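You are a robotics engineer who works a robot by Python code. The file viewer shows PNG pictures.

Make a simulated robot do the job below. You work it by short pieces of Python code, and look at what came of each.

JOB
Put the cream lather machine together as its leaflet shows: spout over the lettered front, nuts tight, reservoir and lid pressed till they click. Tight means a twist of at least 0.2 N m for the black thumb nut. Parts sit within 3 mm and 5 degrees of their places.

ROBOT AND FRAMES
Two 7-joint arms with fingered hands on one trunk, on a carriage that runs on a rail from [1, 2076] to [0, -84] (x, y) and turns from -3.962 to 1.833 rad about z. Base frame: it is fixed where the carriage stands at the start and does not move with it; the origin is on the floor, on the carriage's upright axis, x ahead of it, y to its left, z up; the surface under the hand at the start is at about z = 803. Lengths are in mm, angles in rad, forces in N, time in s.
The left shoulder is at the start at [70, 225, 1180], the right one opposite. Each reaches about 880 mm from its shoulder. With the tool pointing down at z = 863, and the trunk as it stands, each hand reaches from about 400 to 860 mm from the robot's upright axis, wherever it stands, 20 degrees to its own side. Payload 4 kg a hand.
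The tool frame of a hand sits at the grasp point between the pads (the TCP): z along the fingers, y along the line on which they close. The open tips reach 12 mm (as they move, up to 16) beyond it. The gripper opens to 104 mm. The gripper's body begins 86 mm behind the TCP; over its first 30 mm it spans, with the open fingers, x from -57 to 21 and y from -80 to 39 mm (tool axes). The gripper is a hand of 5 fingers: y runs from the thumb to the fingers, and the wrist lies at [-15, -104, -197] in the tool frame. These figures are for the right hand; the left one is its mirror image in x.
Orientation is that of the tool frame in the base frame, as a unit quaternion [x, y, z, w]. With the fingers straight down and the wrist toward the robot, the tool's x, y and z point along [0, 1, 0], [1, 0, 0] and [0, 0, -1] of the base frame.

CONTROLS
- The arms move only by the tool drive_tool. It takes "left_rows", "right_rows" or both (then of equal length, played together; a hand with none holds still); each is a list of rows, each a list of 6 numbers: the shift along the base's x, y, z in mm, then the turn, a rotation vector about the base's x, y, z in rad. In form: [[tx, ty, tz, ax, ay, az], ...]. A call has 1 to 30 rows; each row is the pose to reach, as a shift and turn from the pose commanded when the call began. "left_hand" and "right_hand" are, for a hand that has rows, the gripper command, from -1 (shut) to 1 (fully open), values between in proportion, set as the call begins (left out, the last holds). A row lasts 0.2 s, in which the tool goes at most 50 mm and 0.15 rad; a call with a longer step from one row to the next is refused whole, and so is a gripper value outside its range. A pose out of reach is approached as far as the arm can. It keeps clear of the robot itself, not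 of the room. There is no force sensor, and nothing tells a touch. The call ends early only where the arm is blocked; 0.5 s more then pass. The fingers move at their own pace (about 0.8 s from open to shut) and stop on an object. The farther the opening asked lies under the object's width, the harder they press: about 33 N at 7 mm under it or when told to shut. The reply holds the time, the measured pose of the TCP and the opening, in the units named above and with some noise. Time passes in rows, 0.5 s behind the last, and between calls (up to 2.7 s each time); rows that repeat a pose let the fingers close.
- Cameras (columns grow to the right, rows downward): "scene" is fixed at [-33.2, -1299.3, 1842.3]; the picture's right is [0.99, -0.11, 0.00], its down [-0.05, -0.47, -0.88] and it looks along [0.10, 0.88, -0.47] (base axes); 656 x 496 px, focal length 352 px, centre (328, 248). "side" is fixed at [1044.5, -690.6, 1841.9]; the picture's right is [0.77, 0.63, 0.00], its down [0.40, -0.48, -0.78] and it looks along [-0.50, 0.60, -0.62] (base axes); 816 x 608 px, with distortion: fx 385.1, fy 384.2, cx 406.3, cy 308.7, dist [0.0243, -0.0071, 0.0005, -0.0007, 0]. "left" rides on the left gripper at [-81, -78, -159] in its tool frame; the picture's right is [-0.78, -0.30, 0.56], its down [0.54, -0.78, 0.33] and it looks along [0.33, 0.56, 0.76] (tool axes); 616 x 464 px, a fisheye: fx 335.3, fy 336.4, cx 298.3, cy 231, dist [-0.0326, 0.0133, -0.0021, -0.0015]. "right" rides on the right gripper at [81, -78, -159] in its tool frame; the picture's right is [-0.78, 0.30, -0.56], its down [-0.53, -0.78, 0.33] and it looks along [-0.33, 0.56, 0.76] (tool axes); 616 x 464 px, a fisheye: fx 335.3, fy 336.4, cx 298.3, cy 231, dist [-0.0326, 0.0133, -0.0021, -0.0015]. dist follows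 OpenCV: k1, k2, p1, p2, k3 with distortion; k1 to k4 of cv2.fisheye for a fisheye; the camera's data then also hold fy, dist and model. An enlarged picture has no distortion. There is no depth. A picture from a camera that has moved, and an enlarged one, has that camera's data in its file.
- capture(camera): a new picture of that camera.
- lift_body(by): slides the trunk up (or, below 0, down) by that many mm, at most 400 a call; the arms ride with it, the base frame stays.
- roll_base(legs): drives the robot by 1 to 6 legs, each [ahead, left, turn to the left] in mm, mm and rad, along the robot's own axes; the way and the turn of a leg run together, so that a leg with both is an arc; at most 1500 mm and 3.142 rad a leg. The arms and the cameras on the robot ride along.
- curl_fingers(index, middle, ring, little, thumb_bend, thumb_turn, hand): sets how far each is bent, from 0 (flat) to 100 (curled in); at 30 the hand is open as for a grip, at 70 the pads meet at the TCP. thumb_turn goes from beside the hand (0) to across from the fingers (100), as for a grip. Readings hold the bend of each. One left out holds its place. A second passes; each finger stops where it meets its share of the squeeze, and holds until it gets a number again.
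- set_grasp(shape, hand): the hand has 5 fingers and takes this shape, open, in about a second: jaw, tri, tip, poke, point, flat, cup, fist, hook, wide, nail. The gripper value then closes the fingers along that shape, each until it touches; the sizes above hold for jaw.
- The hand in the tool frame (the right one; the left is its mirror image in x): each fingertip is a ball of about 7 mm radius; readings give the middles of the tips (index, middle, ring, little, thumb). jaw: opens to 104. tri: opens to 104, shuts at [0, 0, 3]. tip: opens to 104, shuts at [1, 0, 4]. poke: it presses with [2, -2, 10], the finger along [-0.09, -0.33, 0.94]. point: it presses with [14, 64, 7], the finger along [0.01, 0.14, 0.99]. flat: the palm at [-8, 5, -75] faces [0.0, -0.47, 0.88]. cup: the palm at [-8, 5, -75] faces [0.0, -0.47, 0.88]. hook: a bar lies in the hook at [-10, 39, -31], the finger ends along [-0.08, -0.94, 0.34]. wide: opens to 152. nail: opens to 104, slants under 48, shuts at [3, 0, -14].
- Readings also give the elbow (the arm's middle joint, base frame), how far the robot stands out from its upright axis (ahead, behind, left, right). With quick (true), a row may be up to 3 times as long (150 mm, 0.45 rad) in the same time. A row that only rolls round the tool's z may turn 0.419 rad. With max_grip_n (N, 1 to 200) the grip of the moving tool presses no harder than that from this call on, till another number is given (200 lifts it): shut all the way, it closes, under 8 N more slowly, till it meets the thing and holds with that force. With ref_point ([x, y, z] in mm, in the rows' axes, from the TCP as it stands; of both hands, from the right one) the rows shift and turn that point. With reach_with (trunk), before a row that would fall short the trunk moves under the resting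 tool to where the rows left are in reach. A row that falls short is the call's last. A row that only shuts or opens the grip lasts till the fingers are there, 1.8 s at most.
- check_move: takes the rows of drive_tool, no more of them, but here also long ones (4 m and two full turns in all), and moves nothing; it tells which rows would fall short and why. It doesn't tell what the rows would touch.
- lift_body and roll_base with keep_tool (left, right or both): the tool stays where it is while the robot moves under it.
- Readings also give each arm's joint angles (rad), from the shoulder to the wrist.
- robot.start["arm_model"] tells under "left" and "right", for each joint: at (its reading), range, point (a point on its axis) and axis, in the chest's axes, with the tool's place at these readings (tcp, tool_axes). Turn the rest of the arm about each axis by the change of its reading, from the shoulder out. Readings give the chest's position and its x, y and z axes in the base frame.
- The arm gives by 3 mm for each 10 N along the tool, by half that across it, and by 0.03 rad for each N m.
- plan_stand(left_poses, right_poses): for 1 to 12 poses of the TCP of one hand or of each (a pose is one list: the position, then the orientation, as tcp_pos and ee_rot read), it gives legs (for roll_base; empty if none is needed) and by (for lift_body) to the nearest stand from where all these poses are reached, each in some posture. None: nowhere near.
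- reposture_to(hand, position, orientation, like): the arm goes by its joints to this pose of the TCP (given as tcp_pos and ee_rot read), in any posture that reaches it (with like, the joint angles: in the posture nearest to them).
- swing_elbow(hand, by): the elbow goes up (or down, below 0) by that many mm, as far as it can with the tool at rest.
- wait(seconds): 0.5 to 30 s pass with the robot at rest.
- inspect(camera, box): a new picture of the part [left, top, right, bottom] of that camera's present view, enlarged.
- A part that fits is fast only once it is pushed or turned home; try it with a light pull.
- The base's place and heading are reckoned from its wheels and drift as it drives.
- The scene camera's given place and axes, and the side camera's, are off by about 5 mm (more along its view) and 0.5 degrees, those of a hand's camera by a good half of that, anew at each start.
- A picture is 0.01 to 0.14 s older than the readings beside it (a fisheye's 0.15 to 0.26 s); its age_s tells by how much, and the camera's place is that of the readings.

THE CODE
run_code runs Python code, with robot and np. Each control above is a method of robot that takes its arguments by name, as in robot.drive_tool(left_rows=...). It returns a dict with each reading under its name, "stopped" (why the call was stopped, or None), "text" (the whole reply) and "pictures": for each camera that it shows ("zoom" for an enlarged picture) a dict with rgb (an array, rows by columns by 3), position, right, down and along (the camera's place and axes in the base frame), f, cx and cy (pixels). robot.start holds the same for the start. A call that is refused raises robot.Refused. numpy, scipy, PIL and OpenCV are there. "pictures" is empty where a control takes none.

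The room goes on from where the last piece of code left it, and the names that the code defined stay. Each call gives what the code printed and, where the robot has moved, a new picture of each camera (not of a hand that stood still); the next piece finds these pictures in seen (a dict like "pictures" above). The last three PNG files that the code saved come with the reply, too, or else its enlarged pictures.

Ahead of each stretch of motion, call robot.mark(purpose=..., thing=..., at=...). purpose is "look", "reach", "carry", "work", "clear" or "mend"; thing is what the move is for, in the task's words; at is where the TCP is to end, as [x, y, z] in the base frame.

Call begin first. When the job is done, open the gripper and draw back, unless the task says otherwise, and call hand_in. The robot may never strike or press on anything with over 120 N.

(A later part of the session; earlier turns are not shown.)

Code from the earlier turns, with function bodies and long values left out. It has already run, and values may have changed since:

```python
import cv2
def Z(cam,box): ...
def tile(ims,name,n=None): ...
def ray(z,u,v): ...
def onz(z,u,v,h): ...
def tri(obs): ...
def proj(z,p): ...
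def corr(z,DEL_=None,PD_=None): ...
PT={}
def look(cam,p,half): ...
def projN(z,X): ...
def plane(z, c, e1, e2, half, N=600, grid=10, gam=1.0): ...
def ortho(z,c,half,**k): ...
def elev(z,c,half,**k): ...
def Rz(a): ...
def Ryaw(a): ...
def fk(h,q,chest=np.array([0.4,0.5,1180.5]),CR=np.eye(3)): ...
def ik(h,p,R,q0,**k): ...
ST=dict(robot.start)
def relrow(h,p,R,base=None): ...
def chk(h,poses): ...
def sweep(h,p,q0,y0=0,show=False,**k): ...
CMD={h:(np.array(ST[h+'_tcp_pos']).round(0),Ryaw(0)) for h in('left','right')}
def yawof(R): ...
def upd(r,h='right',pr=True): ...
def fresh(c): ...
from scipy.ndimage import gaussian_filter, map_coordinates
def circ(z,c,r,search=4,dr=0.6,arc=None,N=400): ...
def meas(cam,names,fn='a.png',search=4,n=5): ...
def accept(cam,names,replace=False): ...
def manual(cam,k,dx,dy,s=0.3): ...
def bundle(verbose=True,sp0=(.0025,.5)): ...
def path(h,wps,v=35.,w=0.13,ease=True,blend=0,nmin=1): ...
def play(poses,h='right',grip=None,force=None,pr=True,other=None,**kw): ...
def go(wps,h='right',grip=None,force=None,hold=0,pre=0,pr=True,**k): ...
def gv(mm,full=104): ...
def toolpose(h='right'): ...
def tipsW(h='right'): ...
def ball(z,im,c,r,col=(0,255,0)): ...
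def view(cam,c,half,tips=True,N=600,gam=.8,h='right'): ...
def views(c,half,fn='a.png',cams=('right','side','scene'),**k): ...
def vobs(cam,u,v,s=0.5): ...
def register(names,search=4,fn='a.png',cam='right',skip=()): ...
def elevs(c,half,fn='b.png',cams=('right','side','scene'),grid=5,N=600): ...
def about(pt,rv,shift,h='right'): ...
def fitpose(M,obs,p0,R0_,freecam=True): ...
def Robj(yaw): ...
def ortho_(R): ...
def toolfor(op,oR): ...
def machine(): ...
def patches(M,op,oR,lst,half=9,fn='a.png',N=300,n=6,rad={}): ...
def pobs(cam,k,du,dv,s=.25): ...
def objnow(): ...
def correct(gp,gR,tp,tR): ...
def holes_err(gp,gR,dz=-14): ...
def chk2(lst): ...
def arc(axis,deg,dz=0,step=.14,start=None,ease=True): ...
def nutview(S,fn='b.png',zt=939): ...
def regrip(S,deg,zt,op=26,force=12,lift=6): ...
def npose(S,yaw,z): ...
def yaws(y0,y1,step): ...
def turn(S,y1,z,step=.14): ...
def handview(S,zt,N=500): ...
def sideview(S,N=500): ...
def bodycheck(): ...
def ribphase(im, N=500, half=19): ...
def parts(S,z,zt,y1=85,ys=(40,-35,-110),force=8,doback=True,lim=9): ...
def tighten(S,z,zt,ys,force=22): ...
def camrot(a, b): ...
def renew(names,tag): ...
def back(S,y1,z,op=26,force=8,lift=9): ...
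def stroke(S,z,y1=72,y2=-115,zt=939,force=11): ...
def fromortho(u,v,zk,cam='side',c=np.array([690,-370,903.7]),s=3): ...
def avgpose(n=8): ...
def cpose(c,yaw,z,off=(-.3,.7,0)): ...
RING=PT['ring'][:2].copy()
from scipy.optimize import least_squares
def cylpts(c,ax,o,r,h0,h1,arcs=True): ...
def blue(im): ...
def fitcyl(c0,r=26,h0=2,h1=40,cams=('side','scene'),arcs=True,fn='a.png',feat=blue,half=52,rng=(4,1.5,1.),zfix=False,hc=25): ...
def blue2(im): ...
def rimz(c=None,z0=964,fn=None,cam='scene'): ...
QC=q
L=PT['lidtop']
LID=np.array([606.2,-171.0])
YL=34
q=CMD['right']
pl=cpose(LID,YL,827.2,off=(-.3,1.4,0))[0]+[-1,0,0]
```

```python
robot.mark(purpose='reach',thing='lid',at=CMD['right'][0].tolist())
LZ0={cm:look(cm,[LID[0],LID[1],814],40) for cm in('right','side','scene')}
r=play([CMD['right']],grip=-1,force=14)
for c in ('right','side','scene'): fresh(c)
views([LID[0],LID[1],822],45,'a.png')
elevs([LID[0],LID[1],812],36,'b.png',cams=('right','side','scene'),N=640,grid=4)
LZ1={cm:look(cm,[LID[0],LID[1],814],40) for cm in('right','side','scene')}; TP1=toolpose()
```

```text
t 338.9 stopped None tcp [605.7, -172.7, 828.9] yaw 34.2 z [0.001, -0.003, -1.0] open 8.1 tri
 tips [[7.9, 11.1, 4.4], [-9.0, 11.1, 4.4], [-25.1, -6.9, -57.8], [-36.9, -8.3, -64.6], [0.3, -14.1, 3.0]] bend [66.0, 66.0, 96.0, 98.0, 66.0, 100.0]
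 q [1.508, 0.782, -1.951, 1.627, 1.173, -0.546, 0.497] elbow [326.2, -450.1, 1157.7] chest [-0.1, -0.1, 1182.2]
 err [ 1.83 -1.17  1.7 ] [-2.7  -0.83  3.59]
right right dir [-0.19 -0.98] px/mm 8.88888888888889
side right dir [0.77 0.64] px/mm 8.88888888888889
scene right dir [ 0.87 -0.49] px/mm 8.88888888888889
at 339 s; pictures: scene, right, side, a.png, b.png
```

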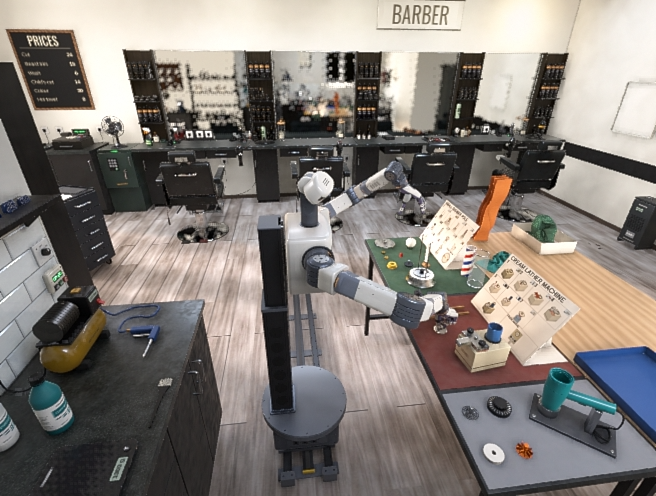

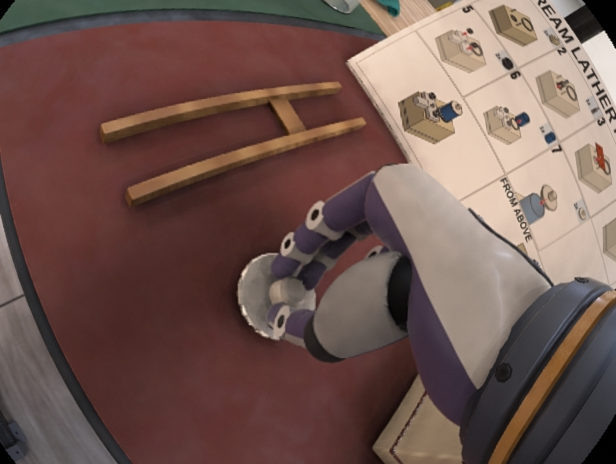

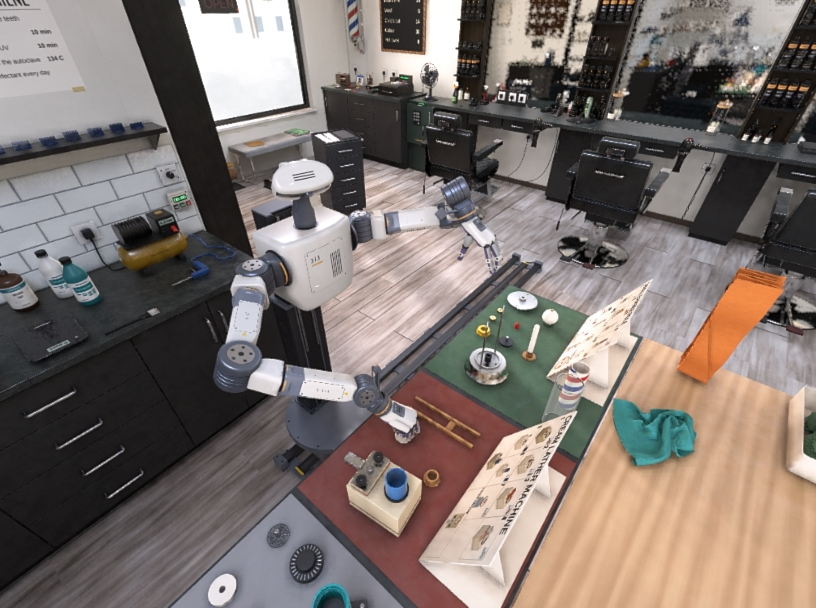

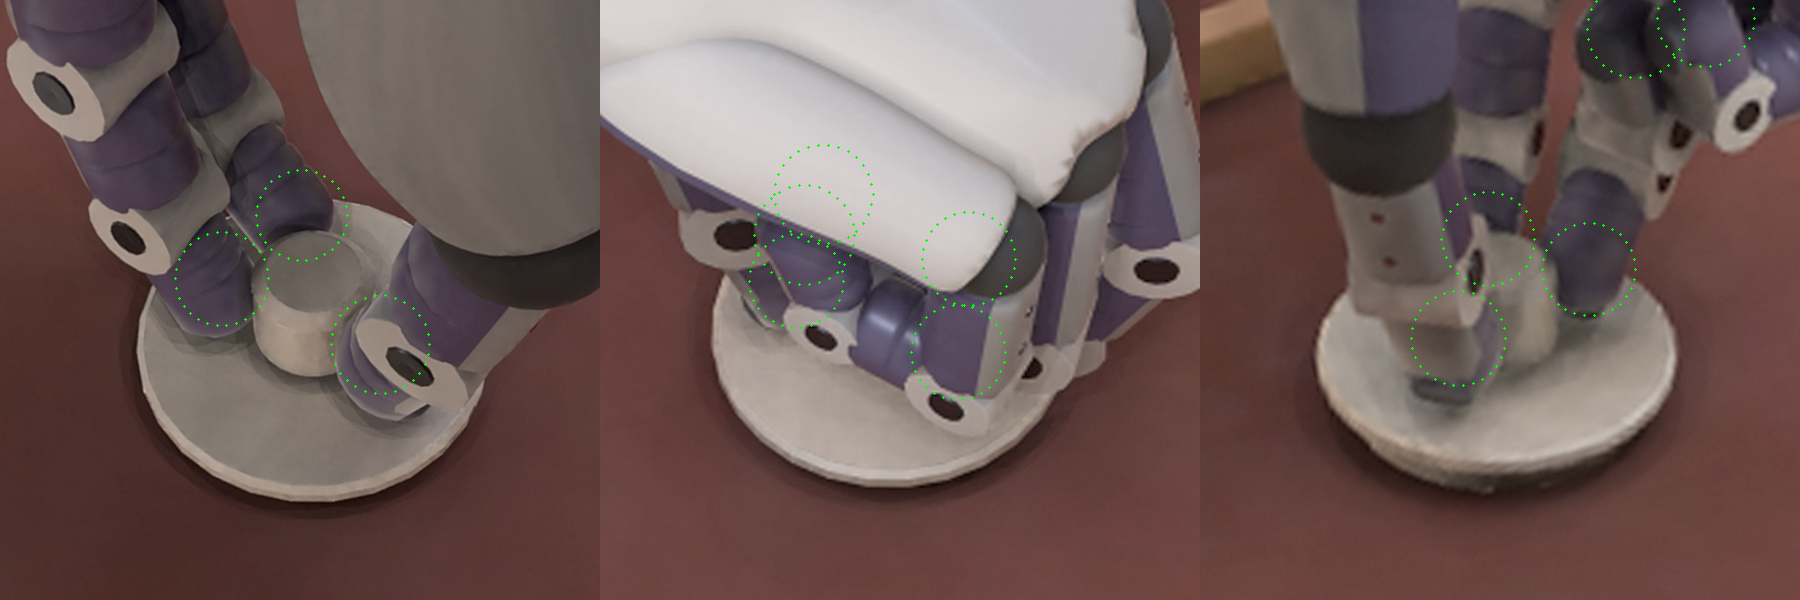

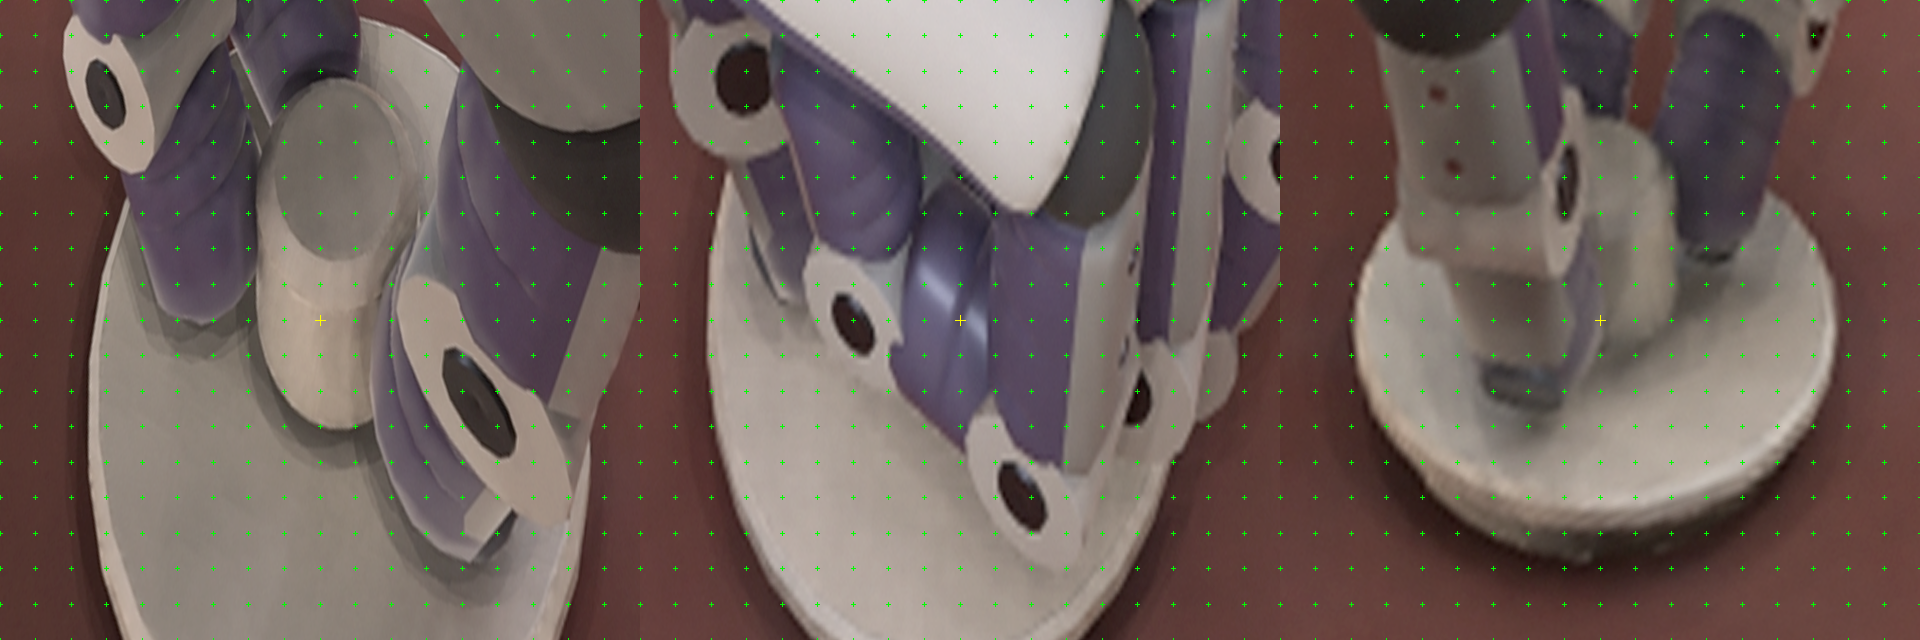

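```python
ph_=np.array([727.7,-347.6,992.]); p=CMD['right'][0]
robot.mark(purpose='carry',thing='lid',at=ph_.tolist())
go([(p+[0,0,40],YL),([625,-200,965],YL),([690,-290,1018],YL),([ph_[0],ph_[1],1015],YL),(ph_,YL)],v=36,blend=.8,hold=1)
for c in ('right','side','scene'): fresh(c)
views([RING[0],RING[1],975],45,'a.png')
elevs([RING[0],RING[1],965],40,'b.png',cams=('right','side','scene'),N=640,grid=4)
```

```text
t 341.8 stopped None tcp [727.7, -349.1, 994.1] yaw 34.2 z [0.001, -0.003, -1.0] open 8.1 tri
 tips [[7.9, 11.1, 4.4], [-8.1, 10.7, 3.2], [-24.6, -3.5, -66.5], [-37.2, -4.9, -70.7], [0.3, -14.1, 3.0]] bend [67.0, 67.0, 100.0, 100.0, 66.0, 100.0]
 q [1.628, 0.756, -1.656, 0.897, 1.951, -0.991, -0.555] elbow [330.1, -444.3, 1192.3] chest [0.1, -0.0, 1179.5]
 err [ 0.  -1.5  2.1] [-2.7  -0.83  3.59]
right right dir [-0.19 -0.98] px/mm 8.0
side right dir [0.74 0.68] px/mm 8.0
scene right dir [ 0.78 -0.62] px/mm 8.0
at 342 s; pictures: scene, right, side, a.png, b.png
```

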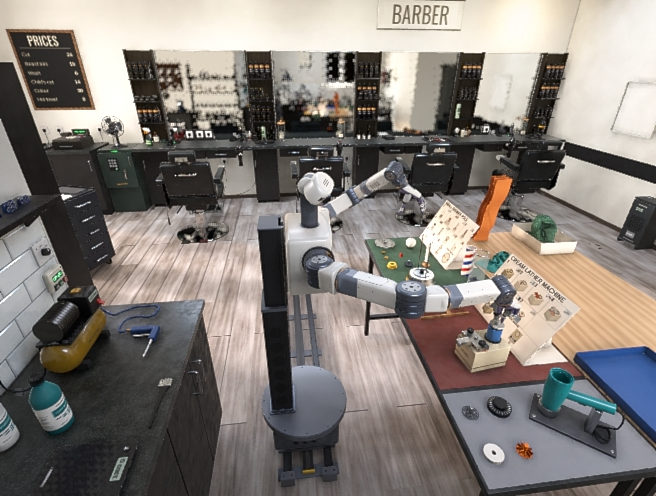

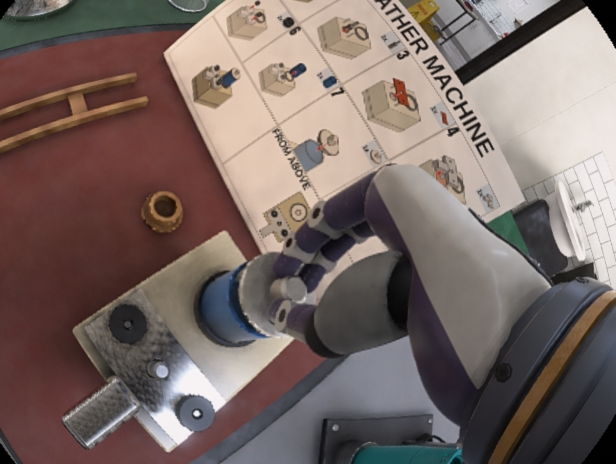

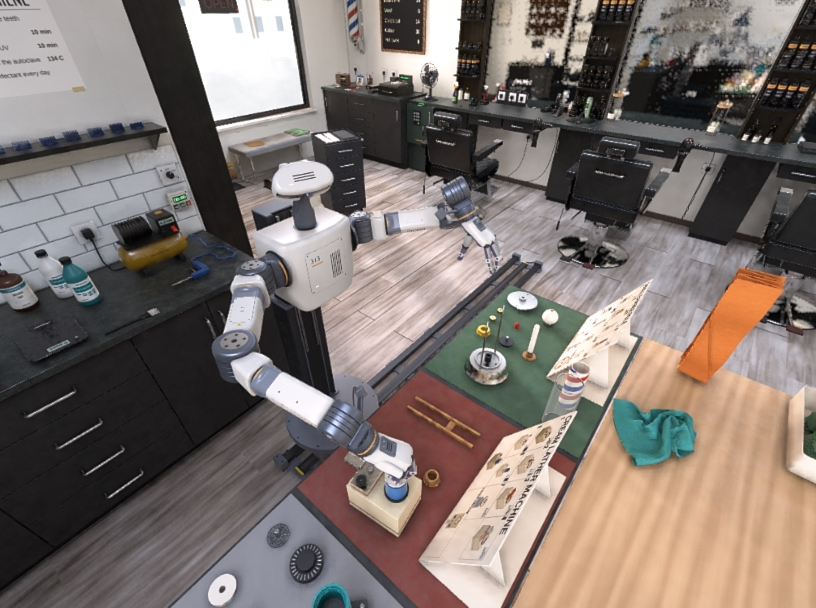

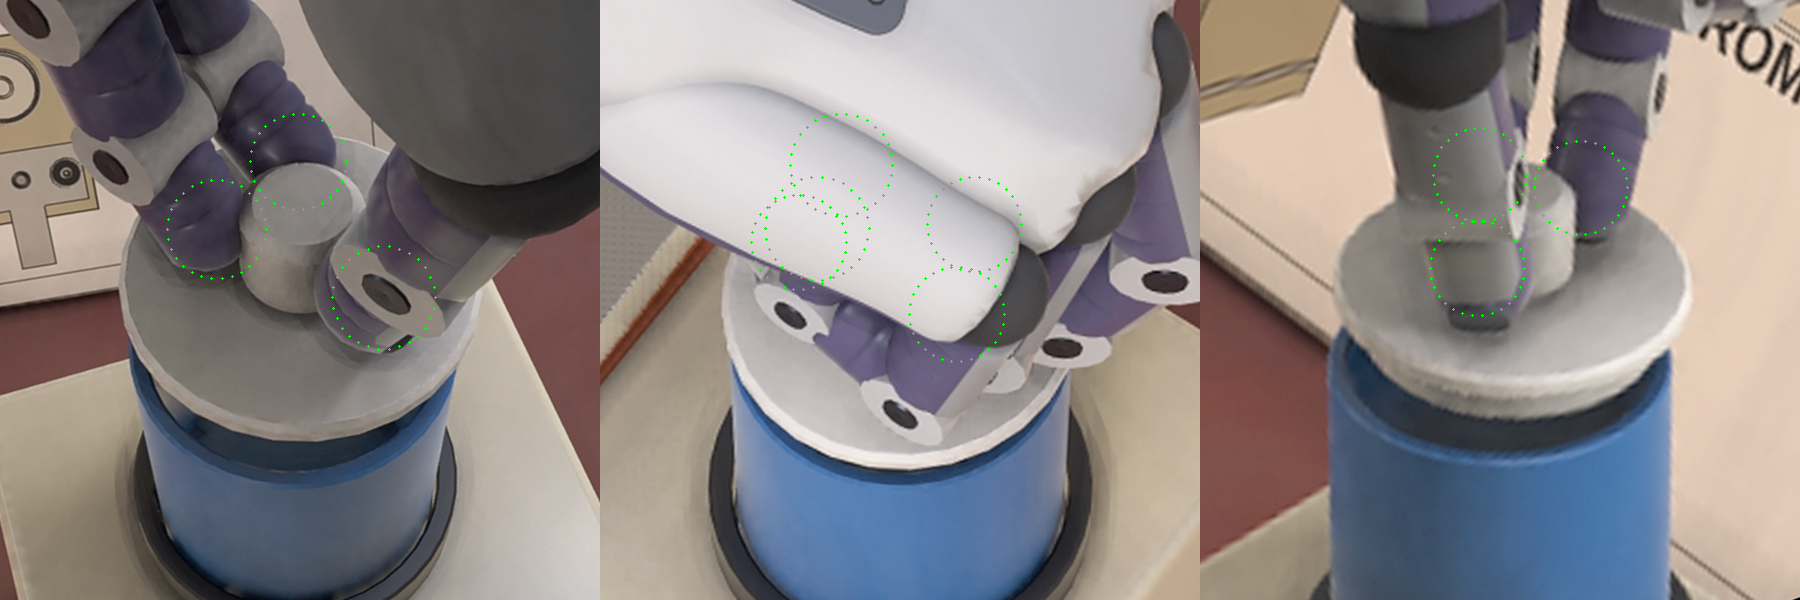

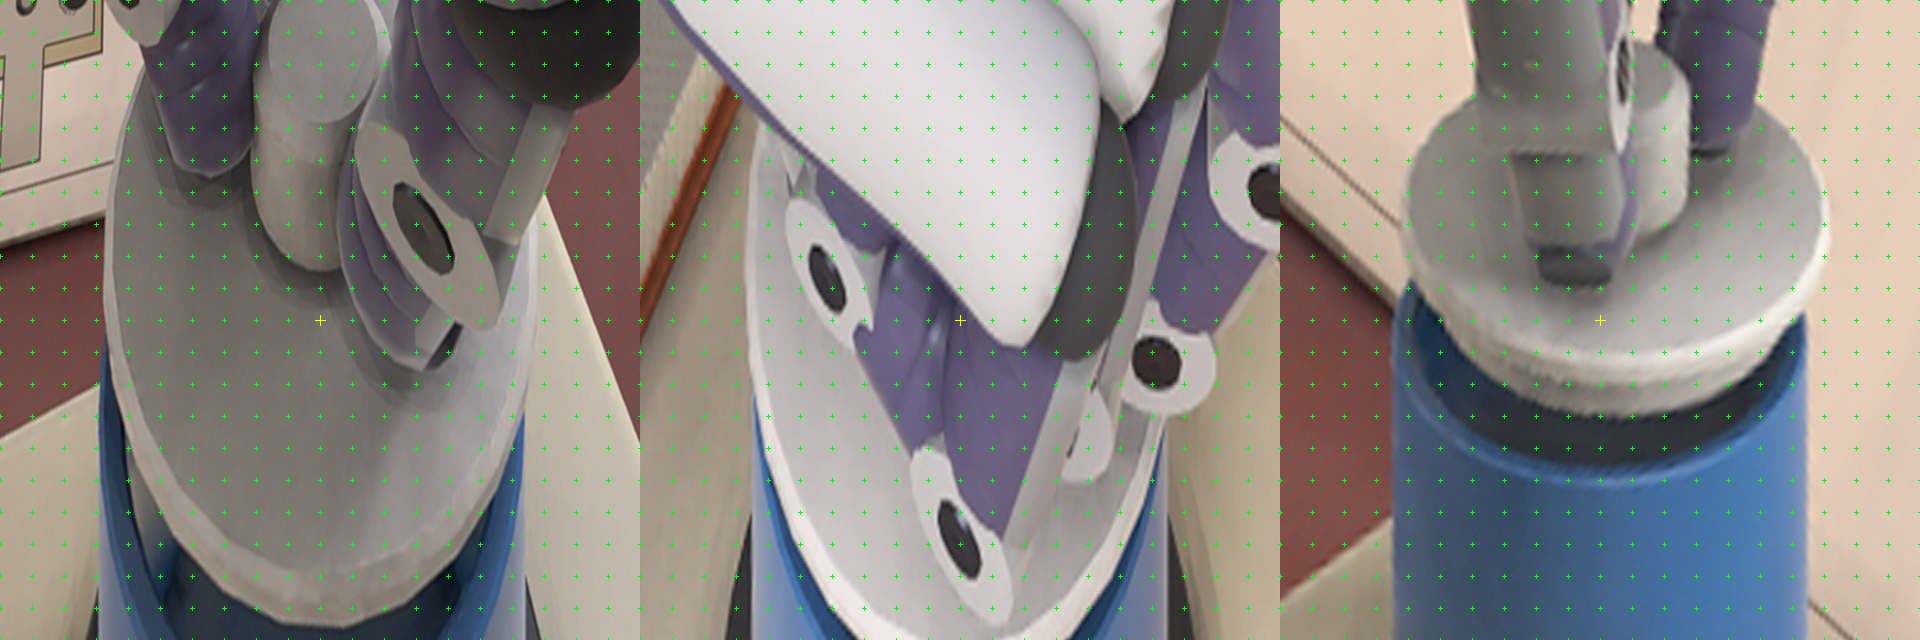

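```python
def discfit(Zs,c0,arcs,r=26.9,th=2.2,rng=(2.5,1.2,.8),fn='a.png'):
    x=np.array([*c0,0,0.])
    def model(x,zc,arc):
        ax=np.array([x[3]/1000,x[4]/1000,1]);ax/=np.linalg.norm(ax); d=zc['position']-x[:3]; d-=ax*(d@ax); d/=np.linalg.norm(d); s=np.cross(ax,d)
        t=np.radians(np.concatenate([np.arange(a,b+1,4) for a,b in arc])); n=np.cos(t)[:,None]*d+np.sin(t)[:,None]*s
        return x[:3]+r*n+ax*(-th/2*np.tanh(np.cos(t)*6))[:,None],n
    for rg in rng:
        obs=[]
        for cm,arc in arcs.items():
            zc=corr(Zs[cm]); F=gaussian_filter(Zs[cm]['rgb'].astype(float),(1,1,0)); P,N=model(x,zc,arc)
            U=projN(zc,P); T=projN(zc,P+np.cross([0,0,1.],N)*.5)-U; V=np.c_[T[:,1],-T[:,0]]; V/=np.linalg.norm(V,axis=1)[:,None]; V*=np.sign(((projN(zc,P+N)-U)*V).sum(1))[:,None]
            sc=zc['f']/np.linalg.norm(zc['position']-x[:3]); t=np.linspace(-rg,rg,61)*sc
            g=np.array([np.sqrt(sum(np.gradient(map_coordinates(F[...,k],[u[1]+t*v[1],u[0]+t*v[0]],order=1))**2 for k in range(3))) for u,v in zip(U,V)])
            i=g.argmax(1); obs.append((zc,arc,U+V*t[i][:,None],V,(i>0)&(i<60),sc))
        res=lambda x:np.concatenate([(((projN(zc,model(x,zc,arc)[0])-E)*V).sum(1)/sc)[ok] for zc,arc,E,V,ok,sc in obs])
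        s=least_squares(res,x,loss='cauchy',f_scale=.2); x=s.x
    ims=[]
    for cm,(zc,arc,E,V,ok,sc) in zip(arcs,obs):
        im=Zs[cm]['rgb'].copy()
        for u,e in zip(projN(zc,model(x,zc,arc)[0]),E):
            cv2.circle(im,tuple(np.round(u).astype(int).tolist()),1,(0,255,0),-1); cv2.circle(im,tuple(np.round(e).astype(int).tolist()),3,(255,0,0),1)
        ims.append(cv2.resize(im,(700,700)))
    tile(ims,fn); print('centre',x[:3],'lean mrad',x[3:],'med %.2f'%np.median(abs(s.fun))); return x
A={'side':[(-90,55)],'scene':[(50,135),(-125,-50)]}
discfit(LZ0,[606.2,-171,812.8],A,fn='b.png')
LZ2={cm:look(cm,[RING[0],RING[1],976],40) for cm in('side','scene')}
xl=discfit(LZ2,[RING[0]+1.4,RING[1]-1.4,977.5],A)
```

```text
centre [ 606.34 -171.06  812.59] lean mrad [-4.3   9.38] med 0.10
centre [ 728.98 -348.55  977.34] lean mrad [31.63 -8.89] med 0.09
at 342 s; pictures: b.png, a.png
```

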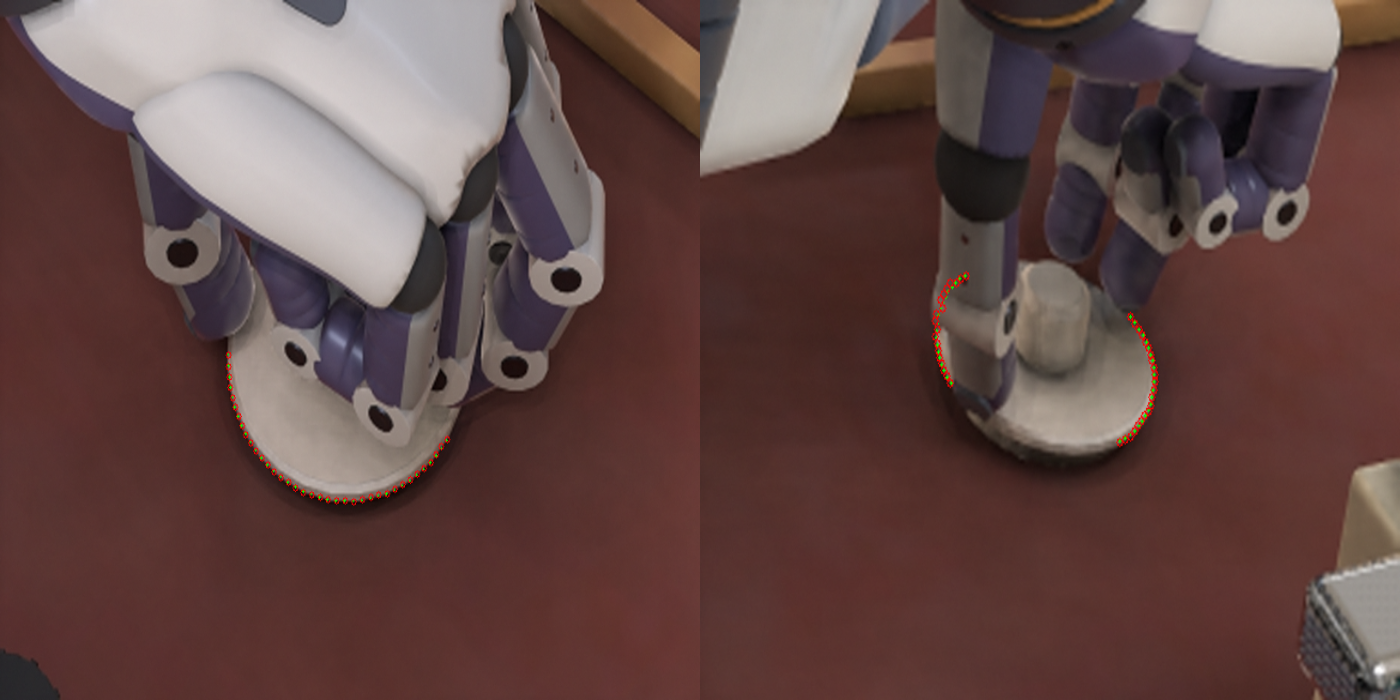

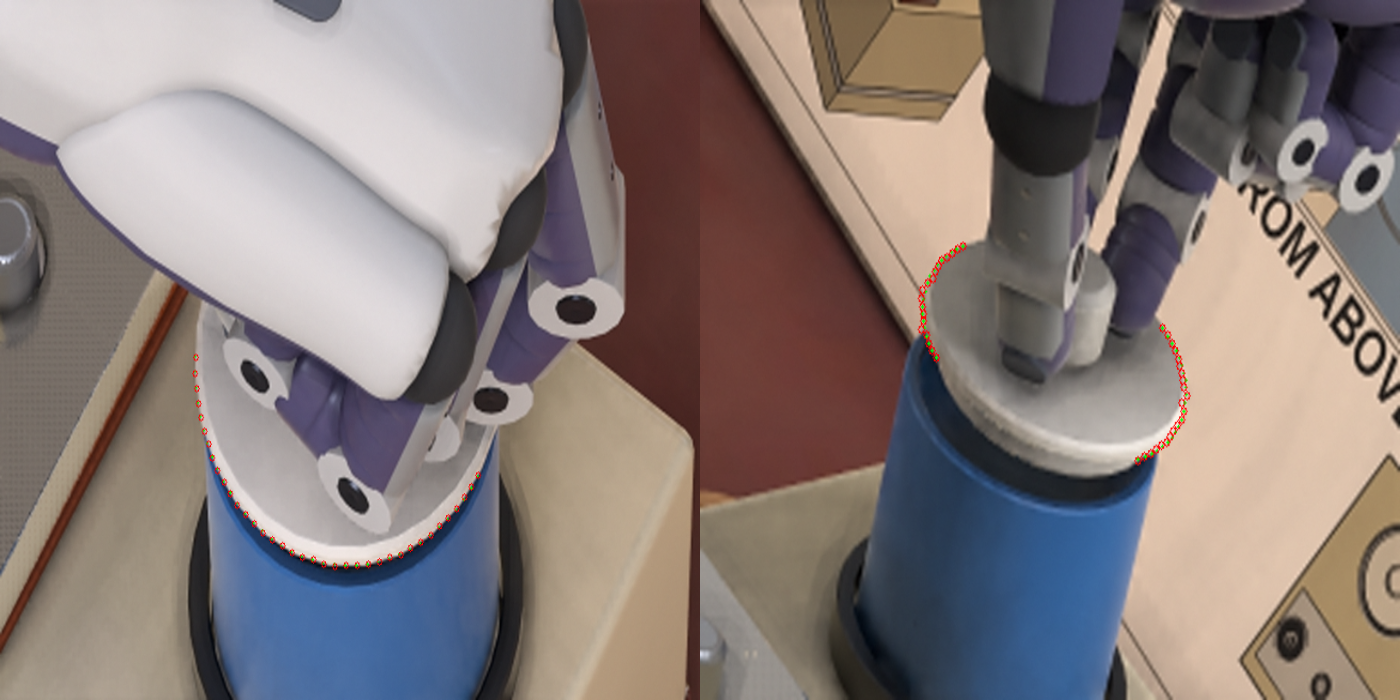

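```python
robot.mark(purpose='carry',thing='lid',at=[726,-346.5,982])
q=about(xl[:3],[-.010,-.030,0],[-1.45,1.2,-1]); print(q[0]-CMD['right'][0])
ps=[q]+[(q[0]+[0,0,-d],q[1]) for d in (1,2.5,4.5,6.5,8.5,8.5)]
r=play(ps)
for c in ('right','side','scene'): fresh(c)
LZ3={cm:look(cm,[RING[0],RING[1],968],40) for cm in('side','scene')}
xl2=discfit(LZ3,[RING[0],RING[1],968],A)
elevs([RING[0],RING[1],965],40,'b.png',cams=('right','side','scene'),N=640,grid=4)
```

```text
[-1.89  1.35 -1.06]
t 343.7 stopped None tcp [727.3, -346.9, 984.5] yaw 34.1 z [0.028, -0.006, -1.0] open 8.8 tri
 tips [[8.7, 10.2, 2.5], [-8.3, 10.7, 3.7], [-24.6, -3.5, -66.5], [-37.2, -4.9, -70.7], [0.3, -14.1, 3.0]] bend [69.0, 67.0, 100.0, 100.0, 66.0, 100.0]
 q [1.621, 0.784, -1.674, 0.956, 1.943, -0.932, -0.538] elbow [324.0, -451.5, 1191.1] chest [-0.3, -0.2, 1179.5]
 err [ 1.49 -0.65  2.06] [3.9  1.52 0.93]
centre [ 727.48 -346.87  969.91] lean mrad [ 13.18 -57.91] med 0.08
right right dir [-0.2  -0.98] px/mm 8.0
side right dir [0.74 0.68] px/mm 8.0
scene right dir [ 0.78 -0.62] px/mm 8.0
at 344 s; pictures: scene, right, side, a.png, b.png
```

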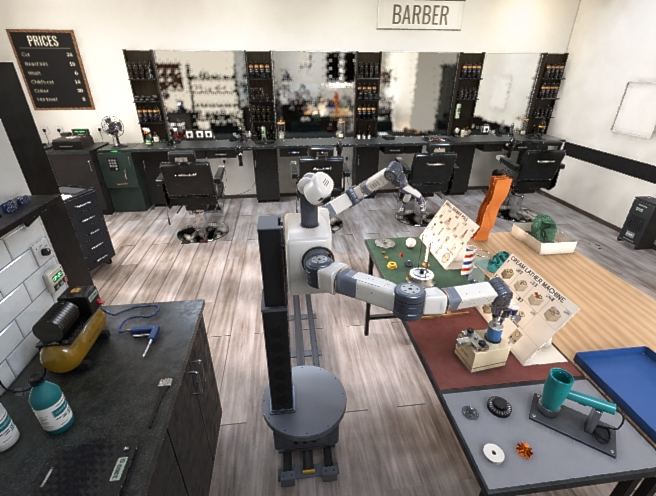

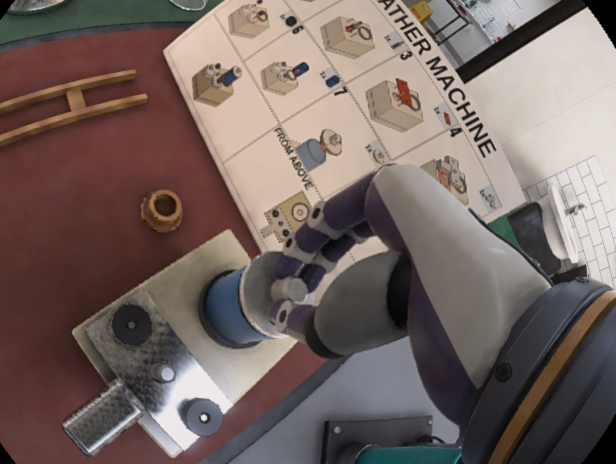

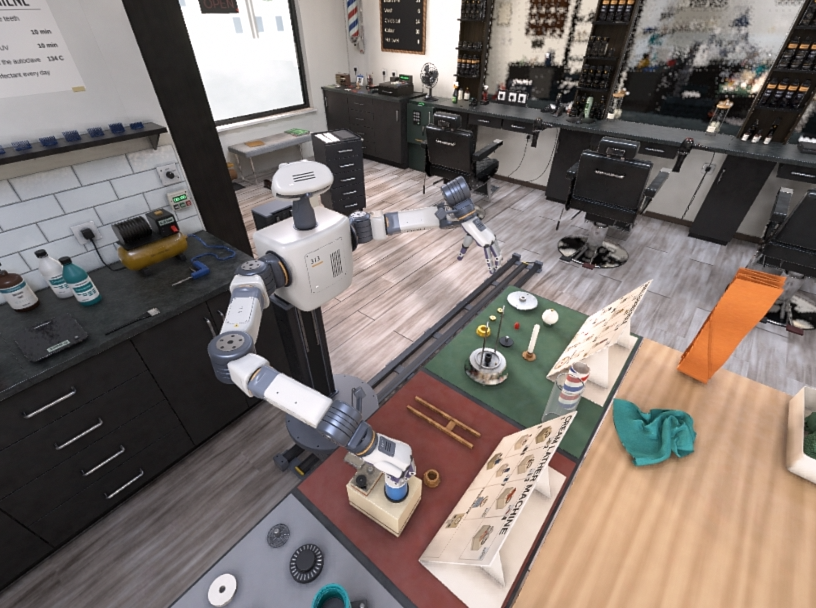

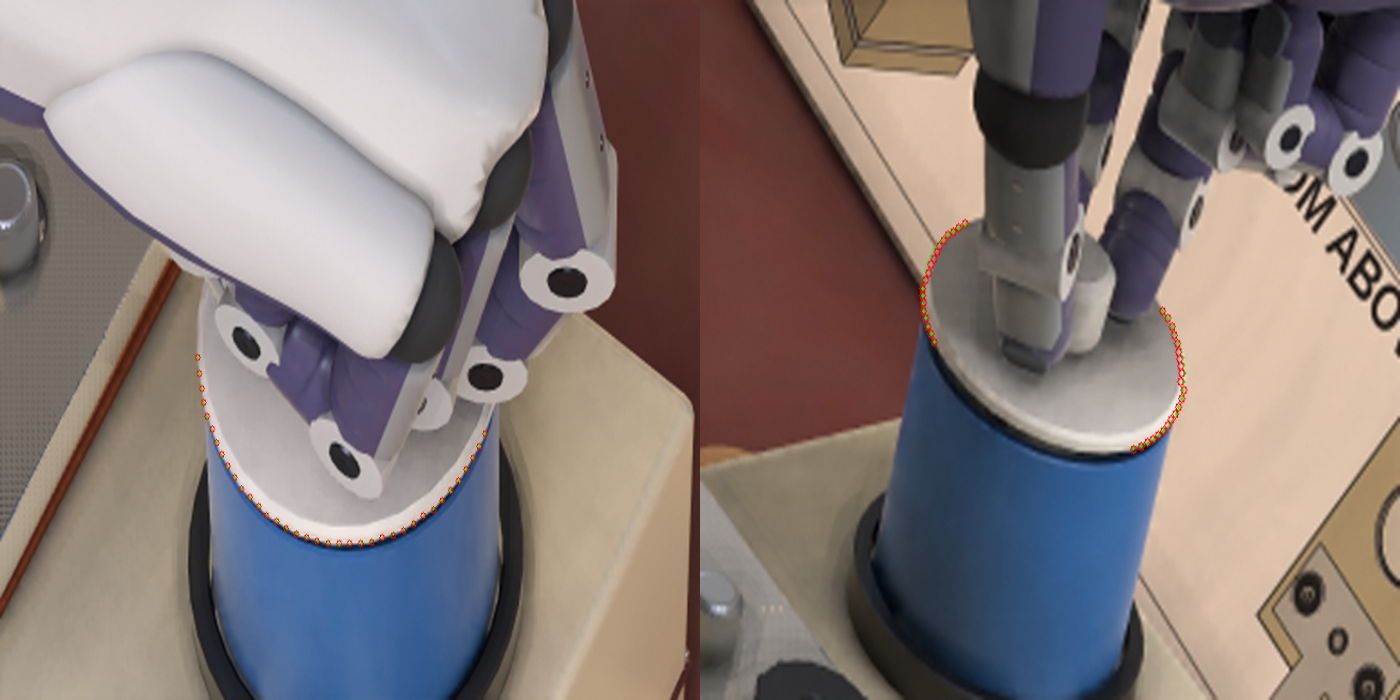

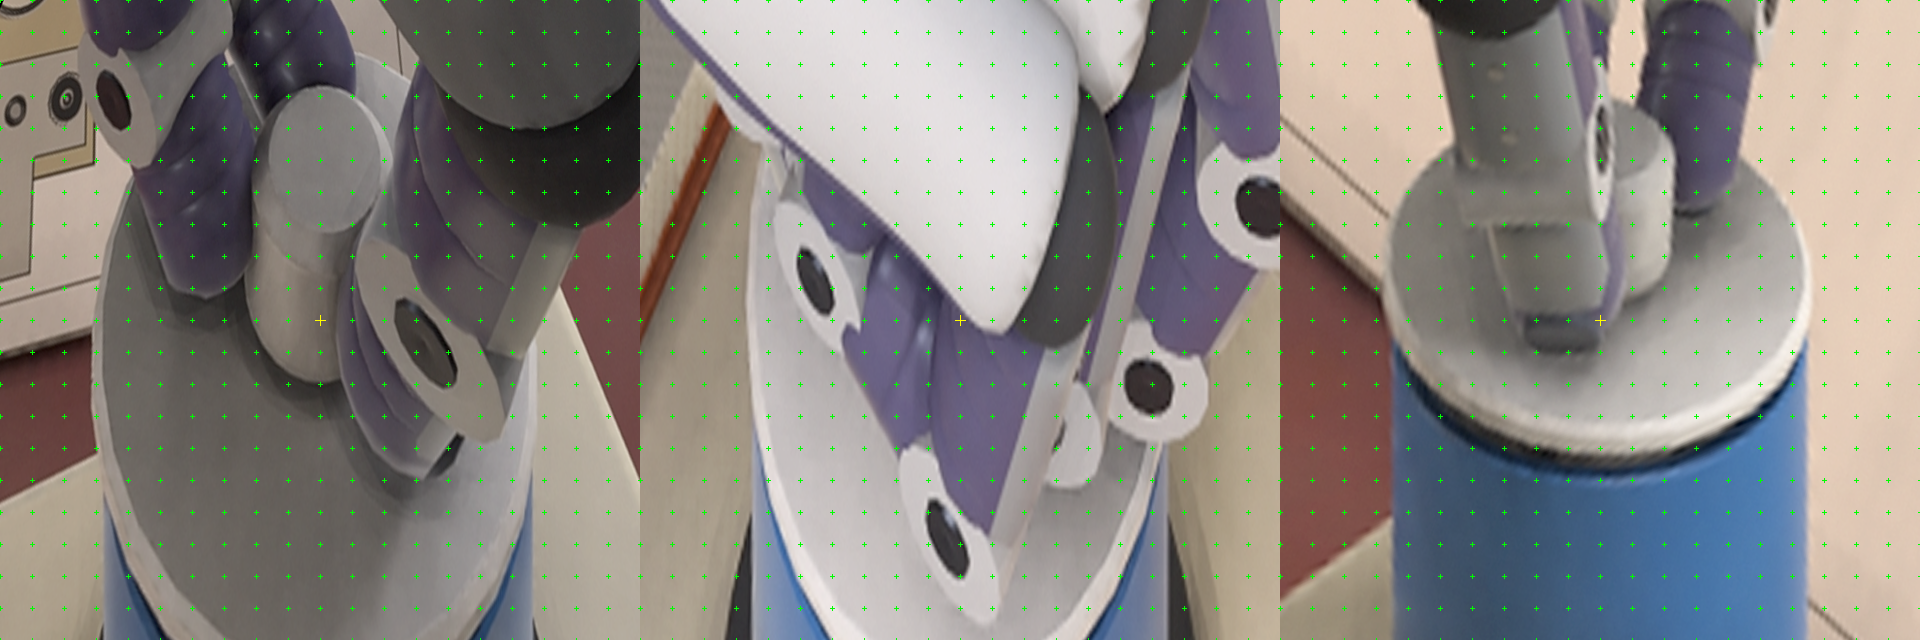

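```python
robot.mark(purpose='carry',thing='lid',at=[726,-347.5,980])
q=about(xl2[:3],[-.02,0,0],[0,-1.3,0]); print(q[0]-CMD['right'][0])
ps=[q]+[(q[0]+[0,0,-d],q[1]) for d in (.5,1.5,2.5,2.5)]
r=play(ps)
for c in ('right','side','scene'): fresh(c)
LZ3={cm:look(cm,[RING[0],RING[1],968],40) for cm in('side','scene')}
xl3=discfit(LZ3,[RING[0],RING[1],966],A)
elevs([RING[0],RING[1],965],40,'b.png',cams=('right','side','scene'),N=640,grid=4)
```

```text
[ 0.   -1.05 -0.01]
t 345.6 stopped None tcp [726.5, -347.4, 981.5] yaw 34.3 z [0.033, -0.031, -0.999] open 9.6 tri
 tips [[8.7, 10.2, 2.5], [-8.3, 10.7, 3.7], [-24.6, -3.5, -66.5], [-37.2, -4.9, -70.7], [0.3, -14.1, 3.0]] bend [68.0, 67.0, 100.0, 100.0, 66.0, 100.0]
 q [1.623, 0.785, -1.686, 0.976, 1.915, -0.92, -0.522] elbow [325.9, -450.2, 1188.4] chest [-0.3, 0.2, 1179.5]
 err [ 0.69 -0.1   1.57] [-1.33 -3.14  5.08]
centre [ 727.32 -347.55  966.8 ] lean mrad [ 5.68 15.38] med 0.07
right right dir [-0.22 -0.98] px/mm 8.0
side right dir [0.74 0.68] px/mm 8.0
scene right dir [ 0.78 -0.62] px/mm 8.0
at 346 s; pictures: scene, right, side, a.png, b.png
```

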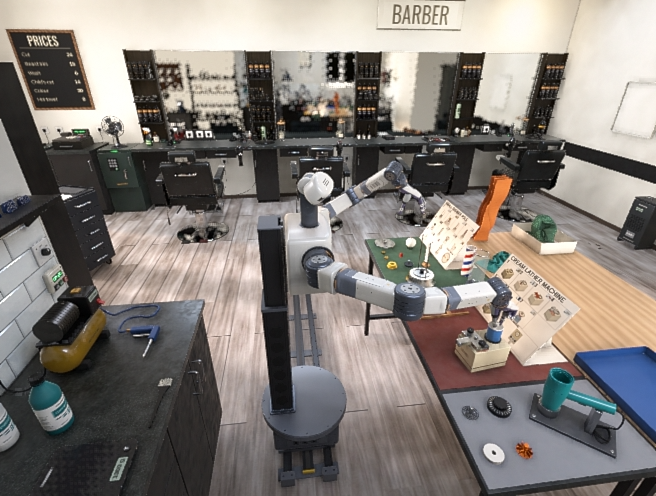

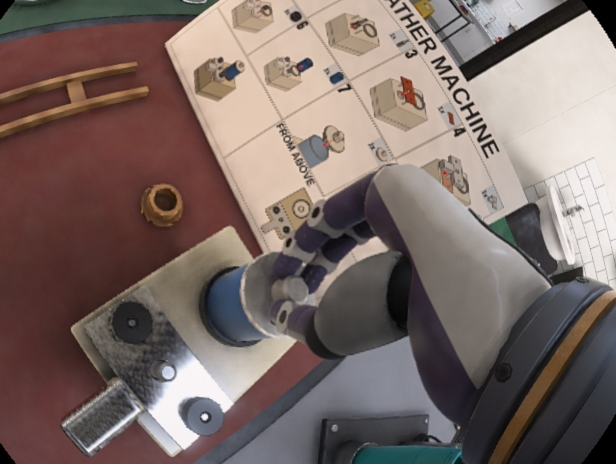

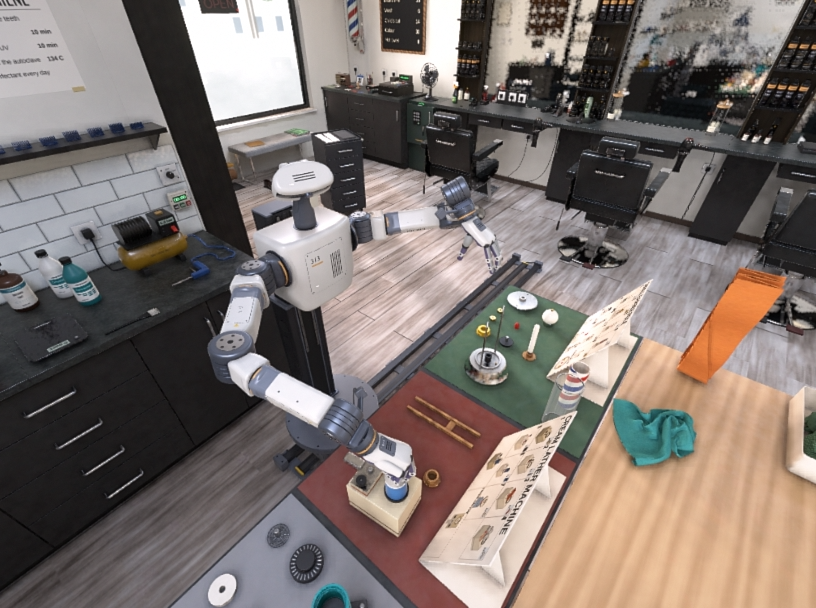

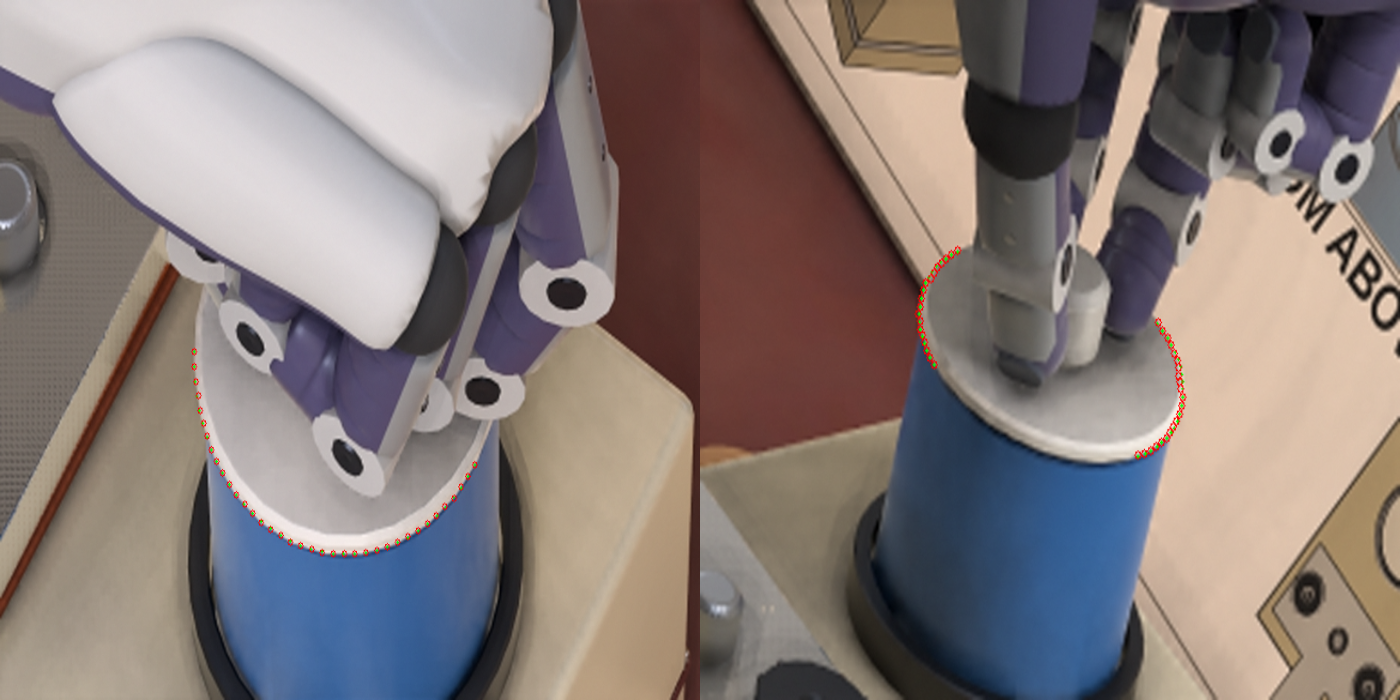

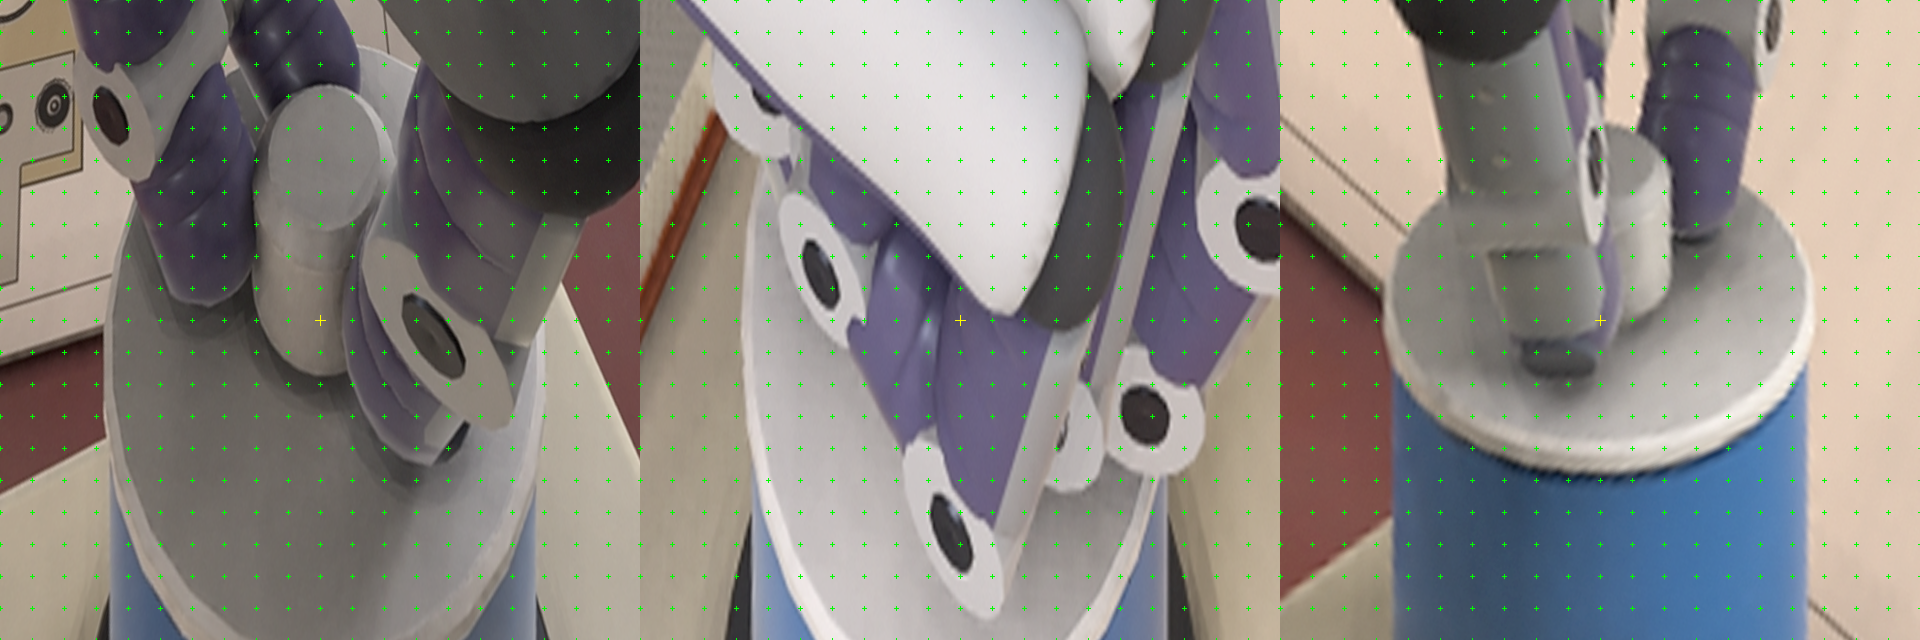

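```python
robot.mark(purpose='work',thing='lid',at=[726.5,-347.4,978])
QL=CMD['right']; q=QL
r=play([(q[0]+[0,0,-d],q[1]) for d in (1.5,3.5,6,8.5,11,12.5,12.5)])
for c in ('right','side','scene'): fresh(c)
LZ4={cm:look(cm,[RING[0],RING[1],968],40) for cm in('side','scene')}
xl4=discfit(LZ4,[RING[0],RING[1],965],A)
elevs([RING[0],RING[1],965],40,'b.png',cams=('right','side','scene'),N=640,grid=4)
```

```text
t 347.1 stopped None tcp [725.4, -347.3, 980.7] yaw 34.1 z [0.041, -0.029, -0.999] open 9.4 tri
 tips [[8.0, 9.6, 2.6], [-10.6, 10.4, 3.1], [-24.6, -3.5, -66.5], [-37.2, -4.9, -70.7], [-0.6, -12.9, 3.4]] bend [69.0, 68.0, 100.0, 100.0, 67.0, 100.0]
 q [1.611, 0.784, -1.676, 0.967, 1.913, -0.911, -0.529] elbow [325.5, -449.3, 1188.1] chest [-2.8, 1.3, 1179.4]
 err [-0.41  0.   13.27] [  1.22 -11.32   0.77]
centre [ 727.59 -347.32  965.61] lean mrad [ 3.89 13.3 ] med 0.09
right right dir [-0.23 -0.97] px/mm 8.0
side right dir [0.74 0.68] px/mm 8.0
scene right dir [ 0.78 -0.62] px/mm 8.0
at 347 s; pictures: scene, side, a.png, b.png
```

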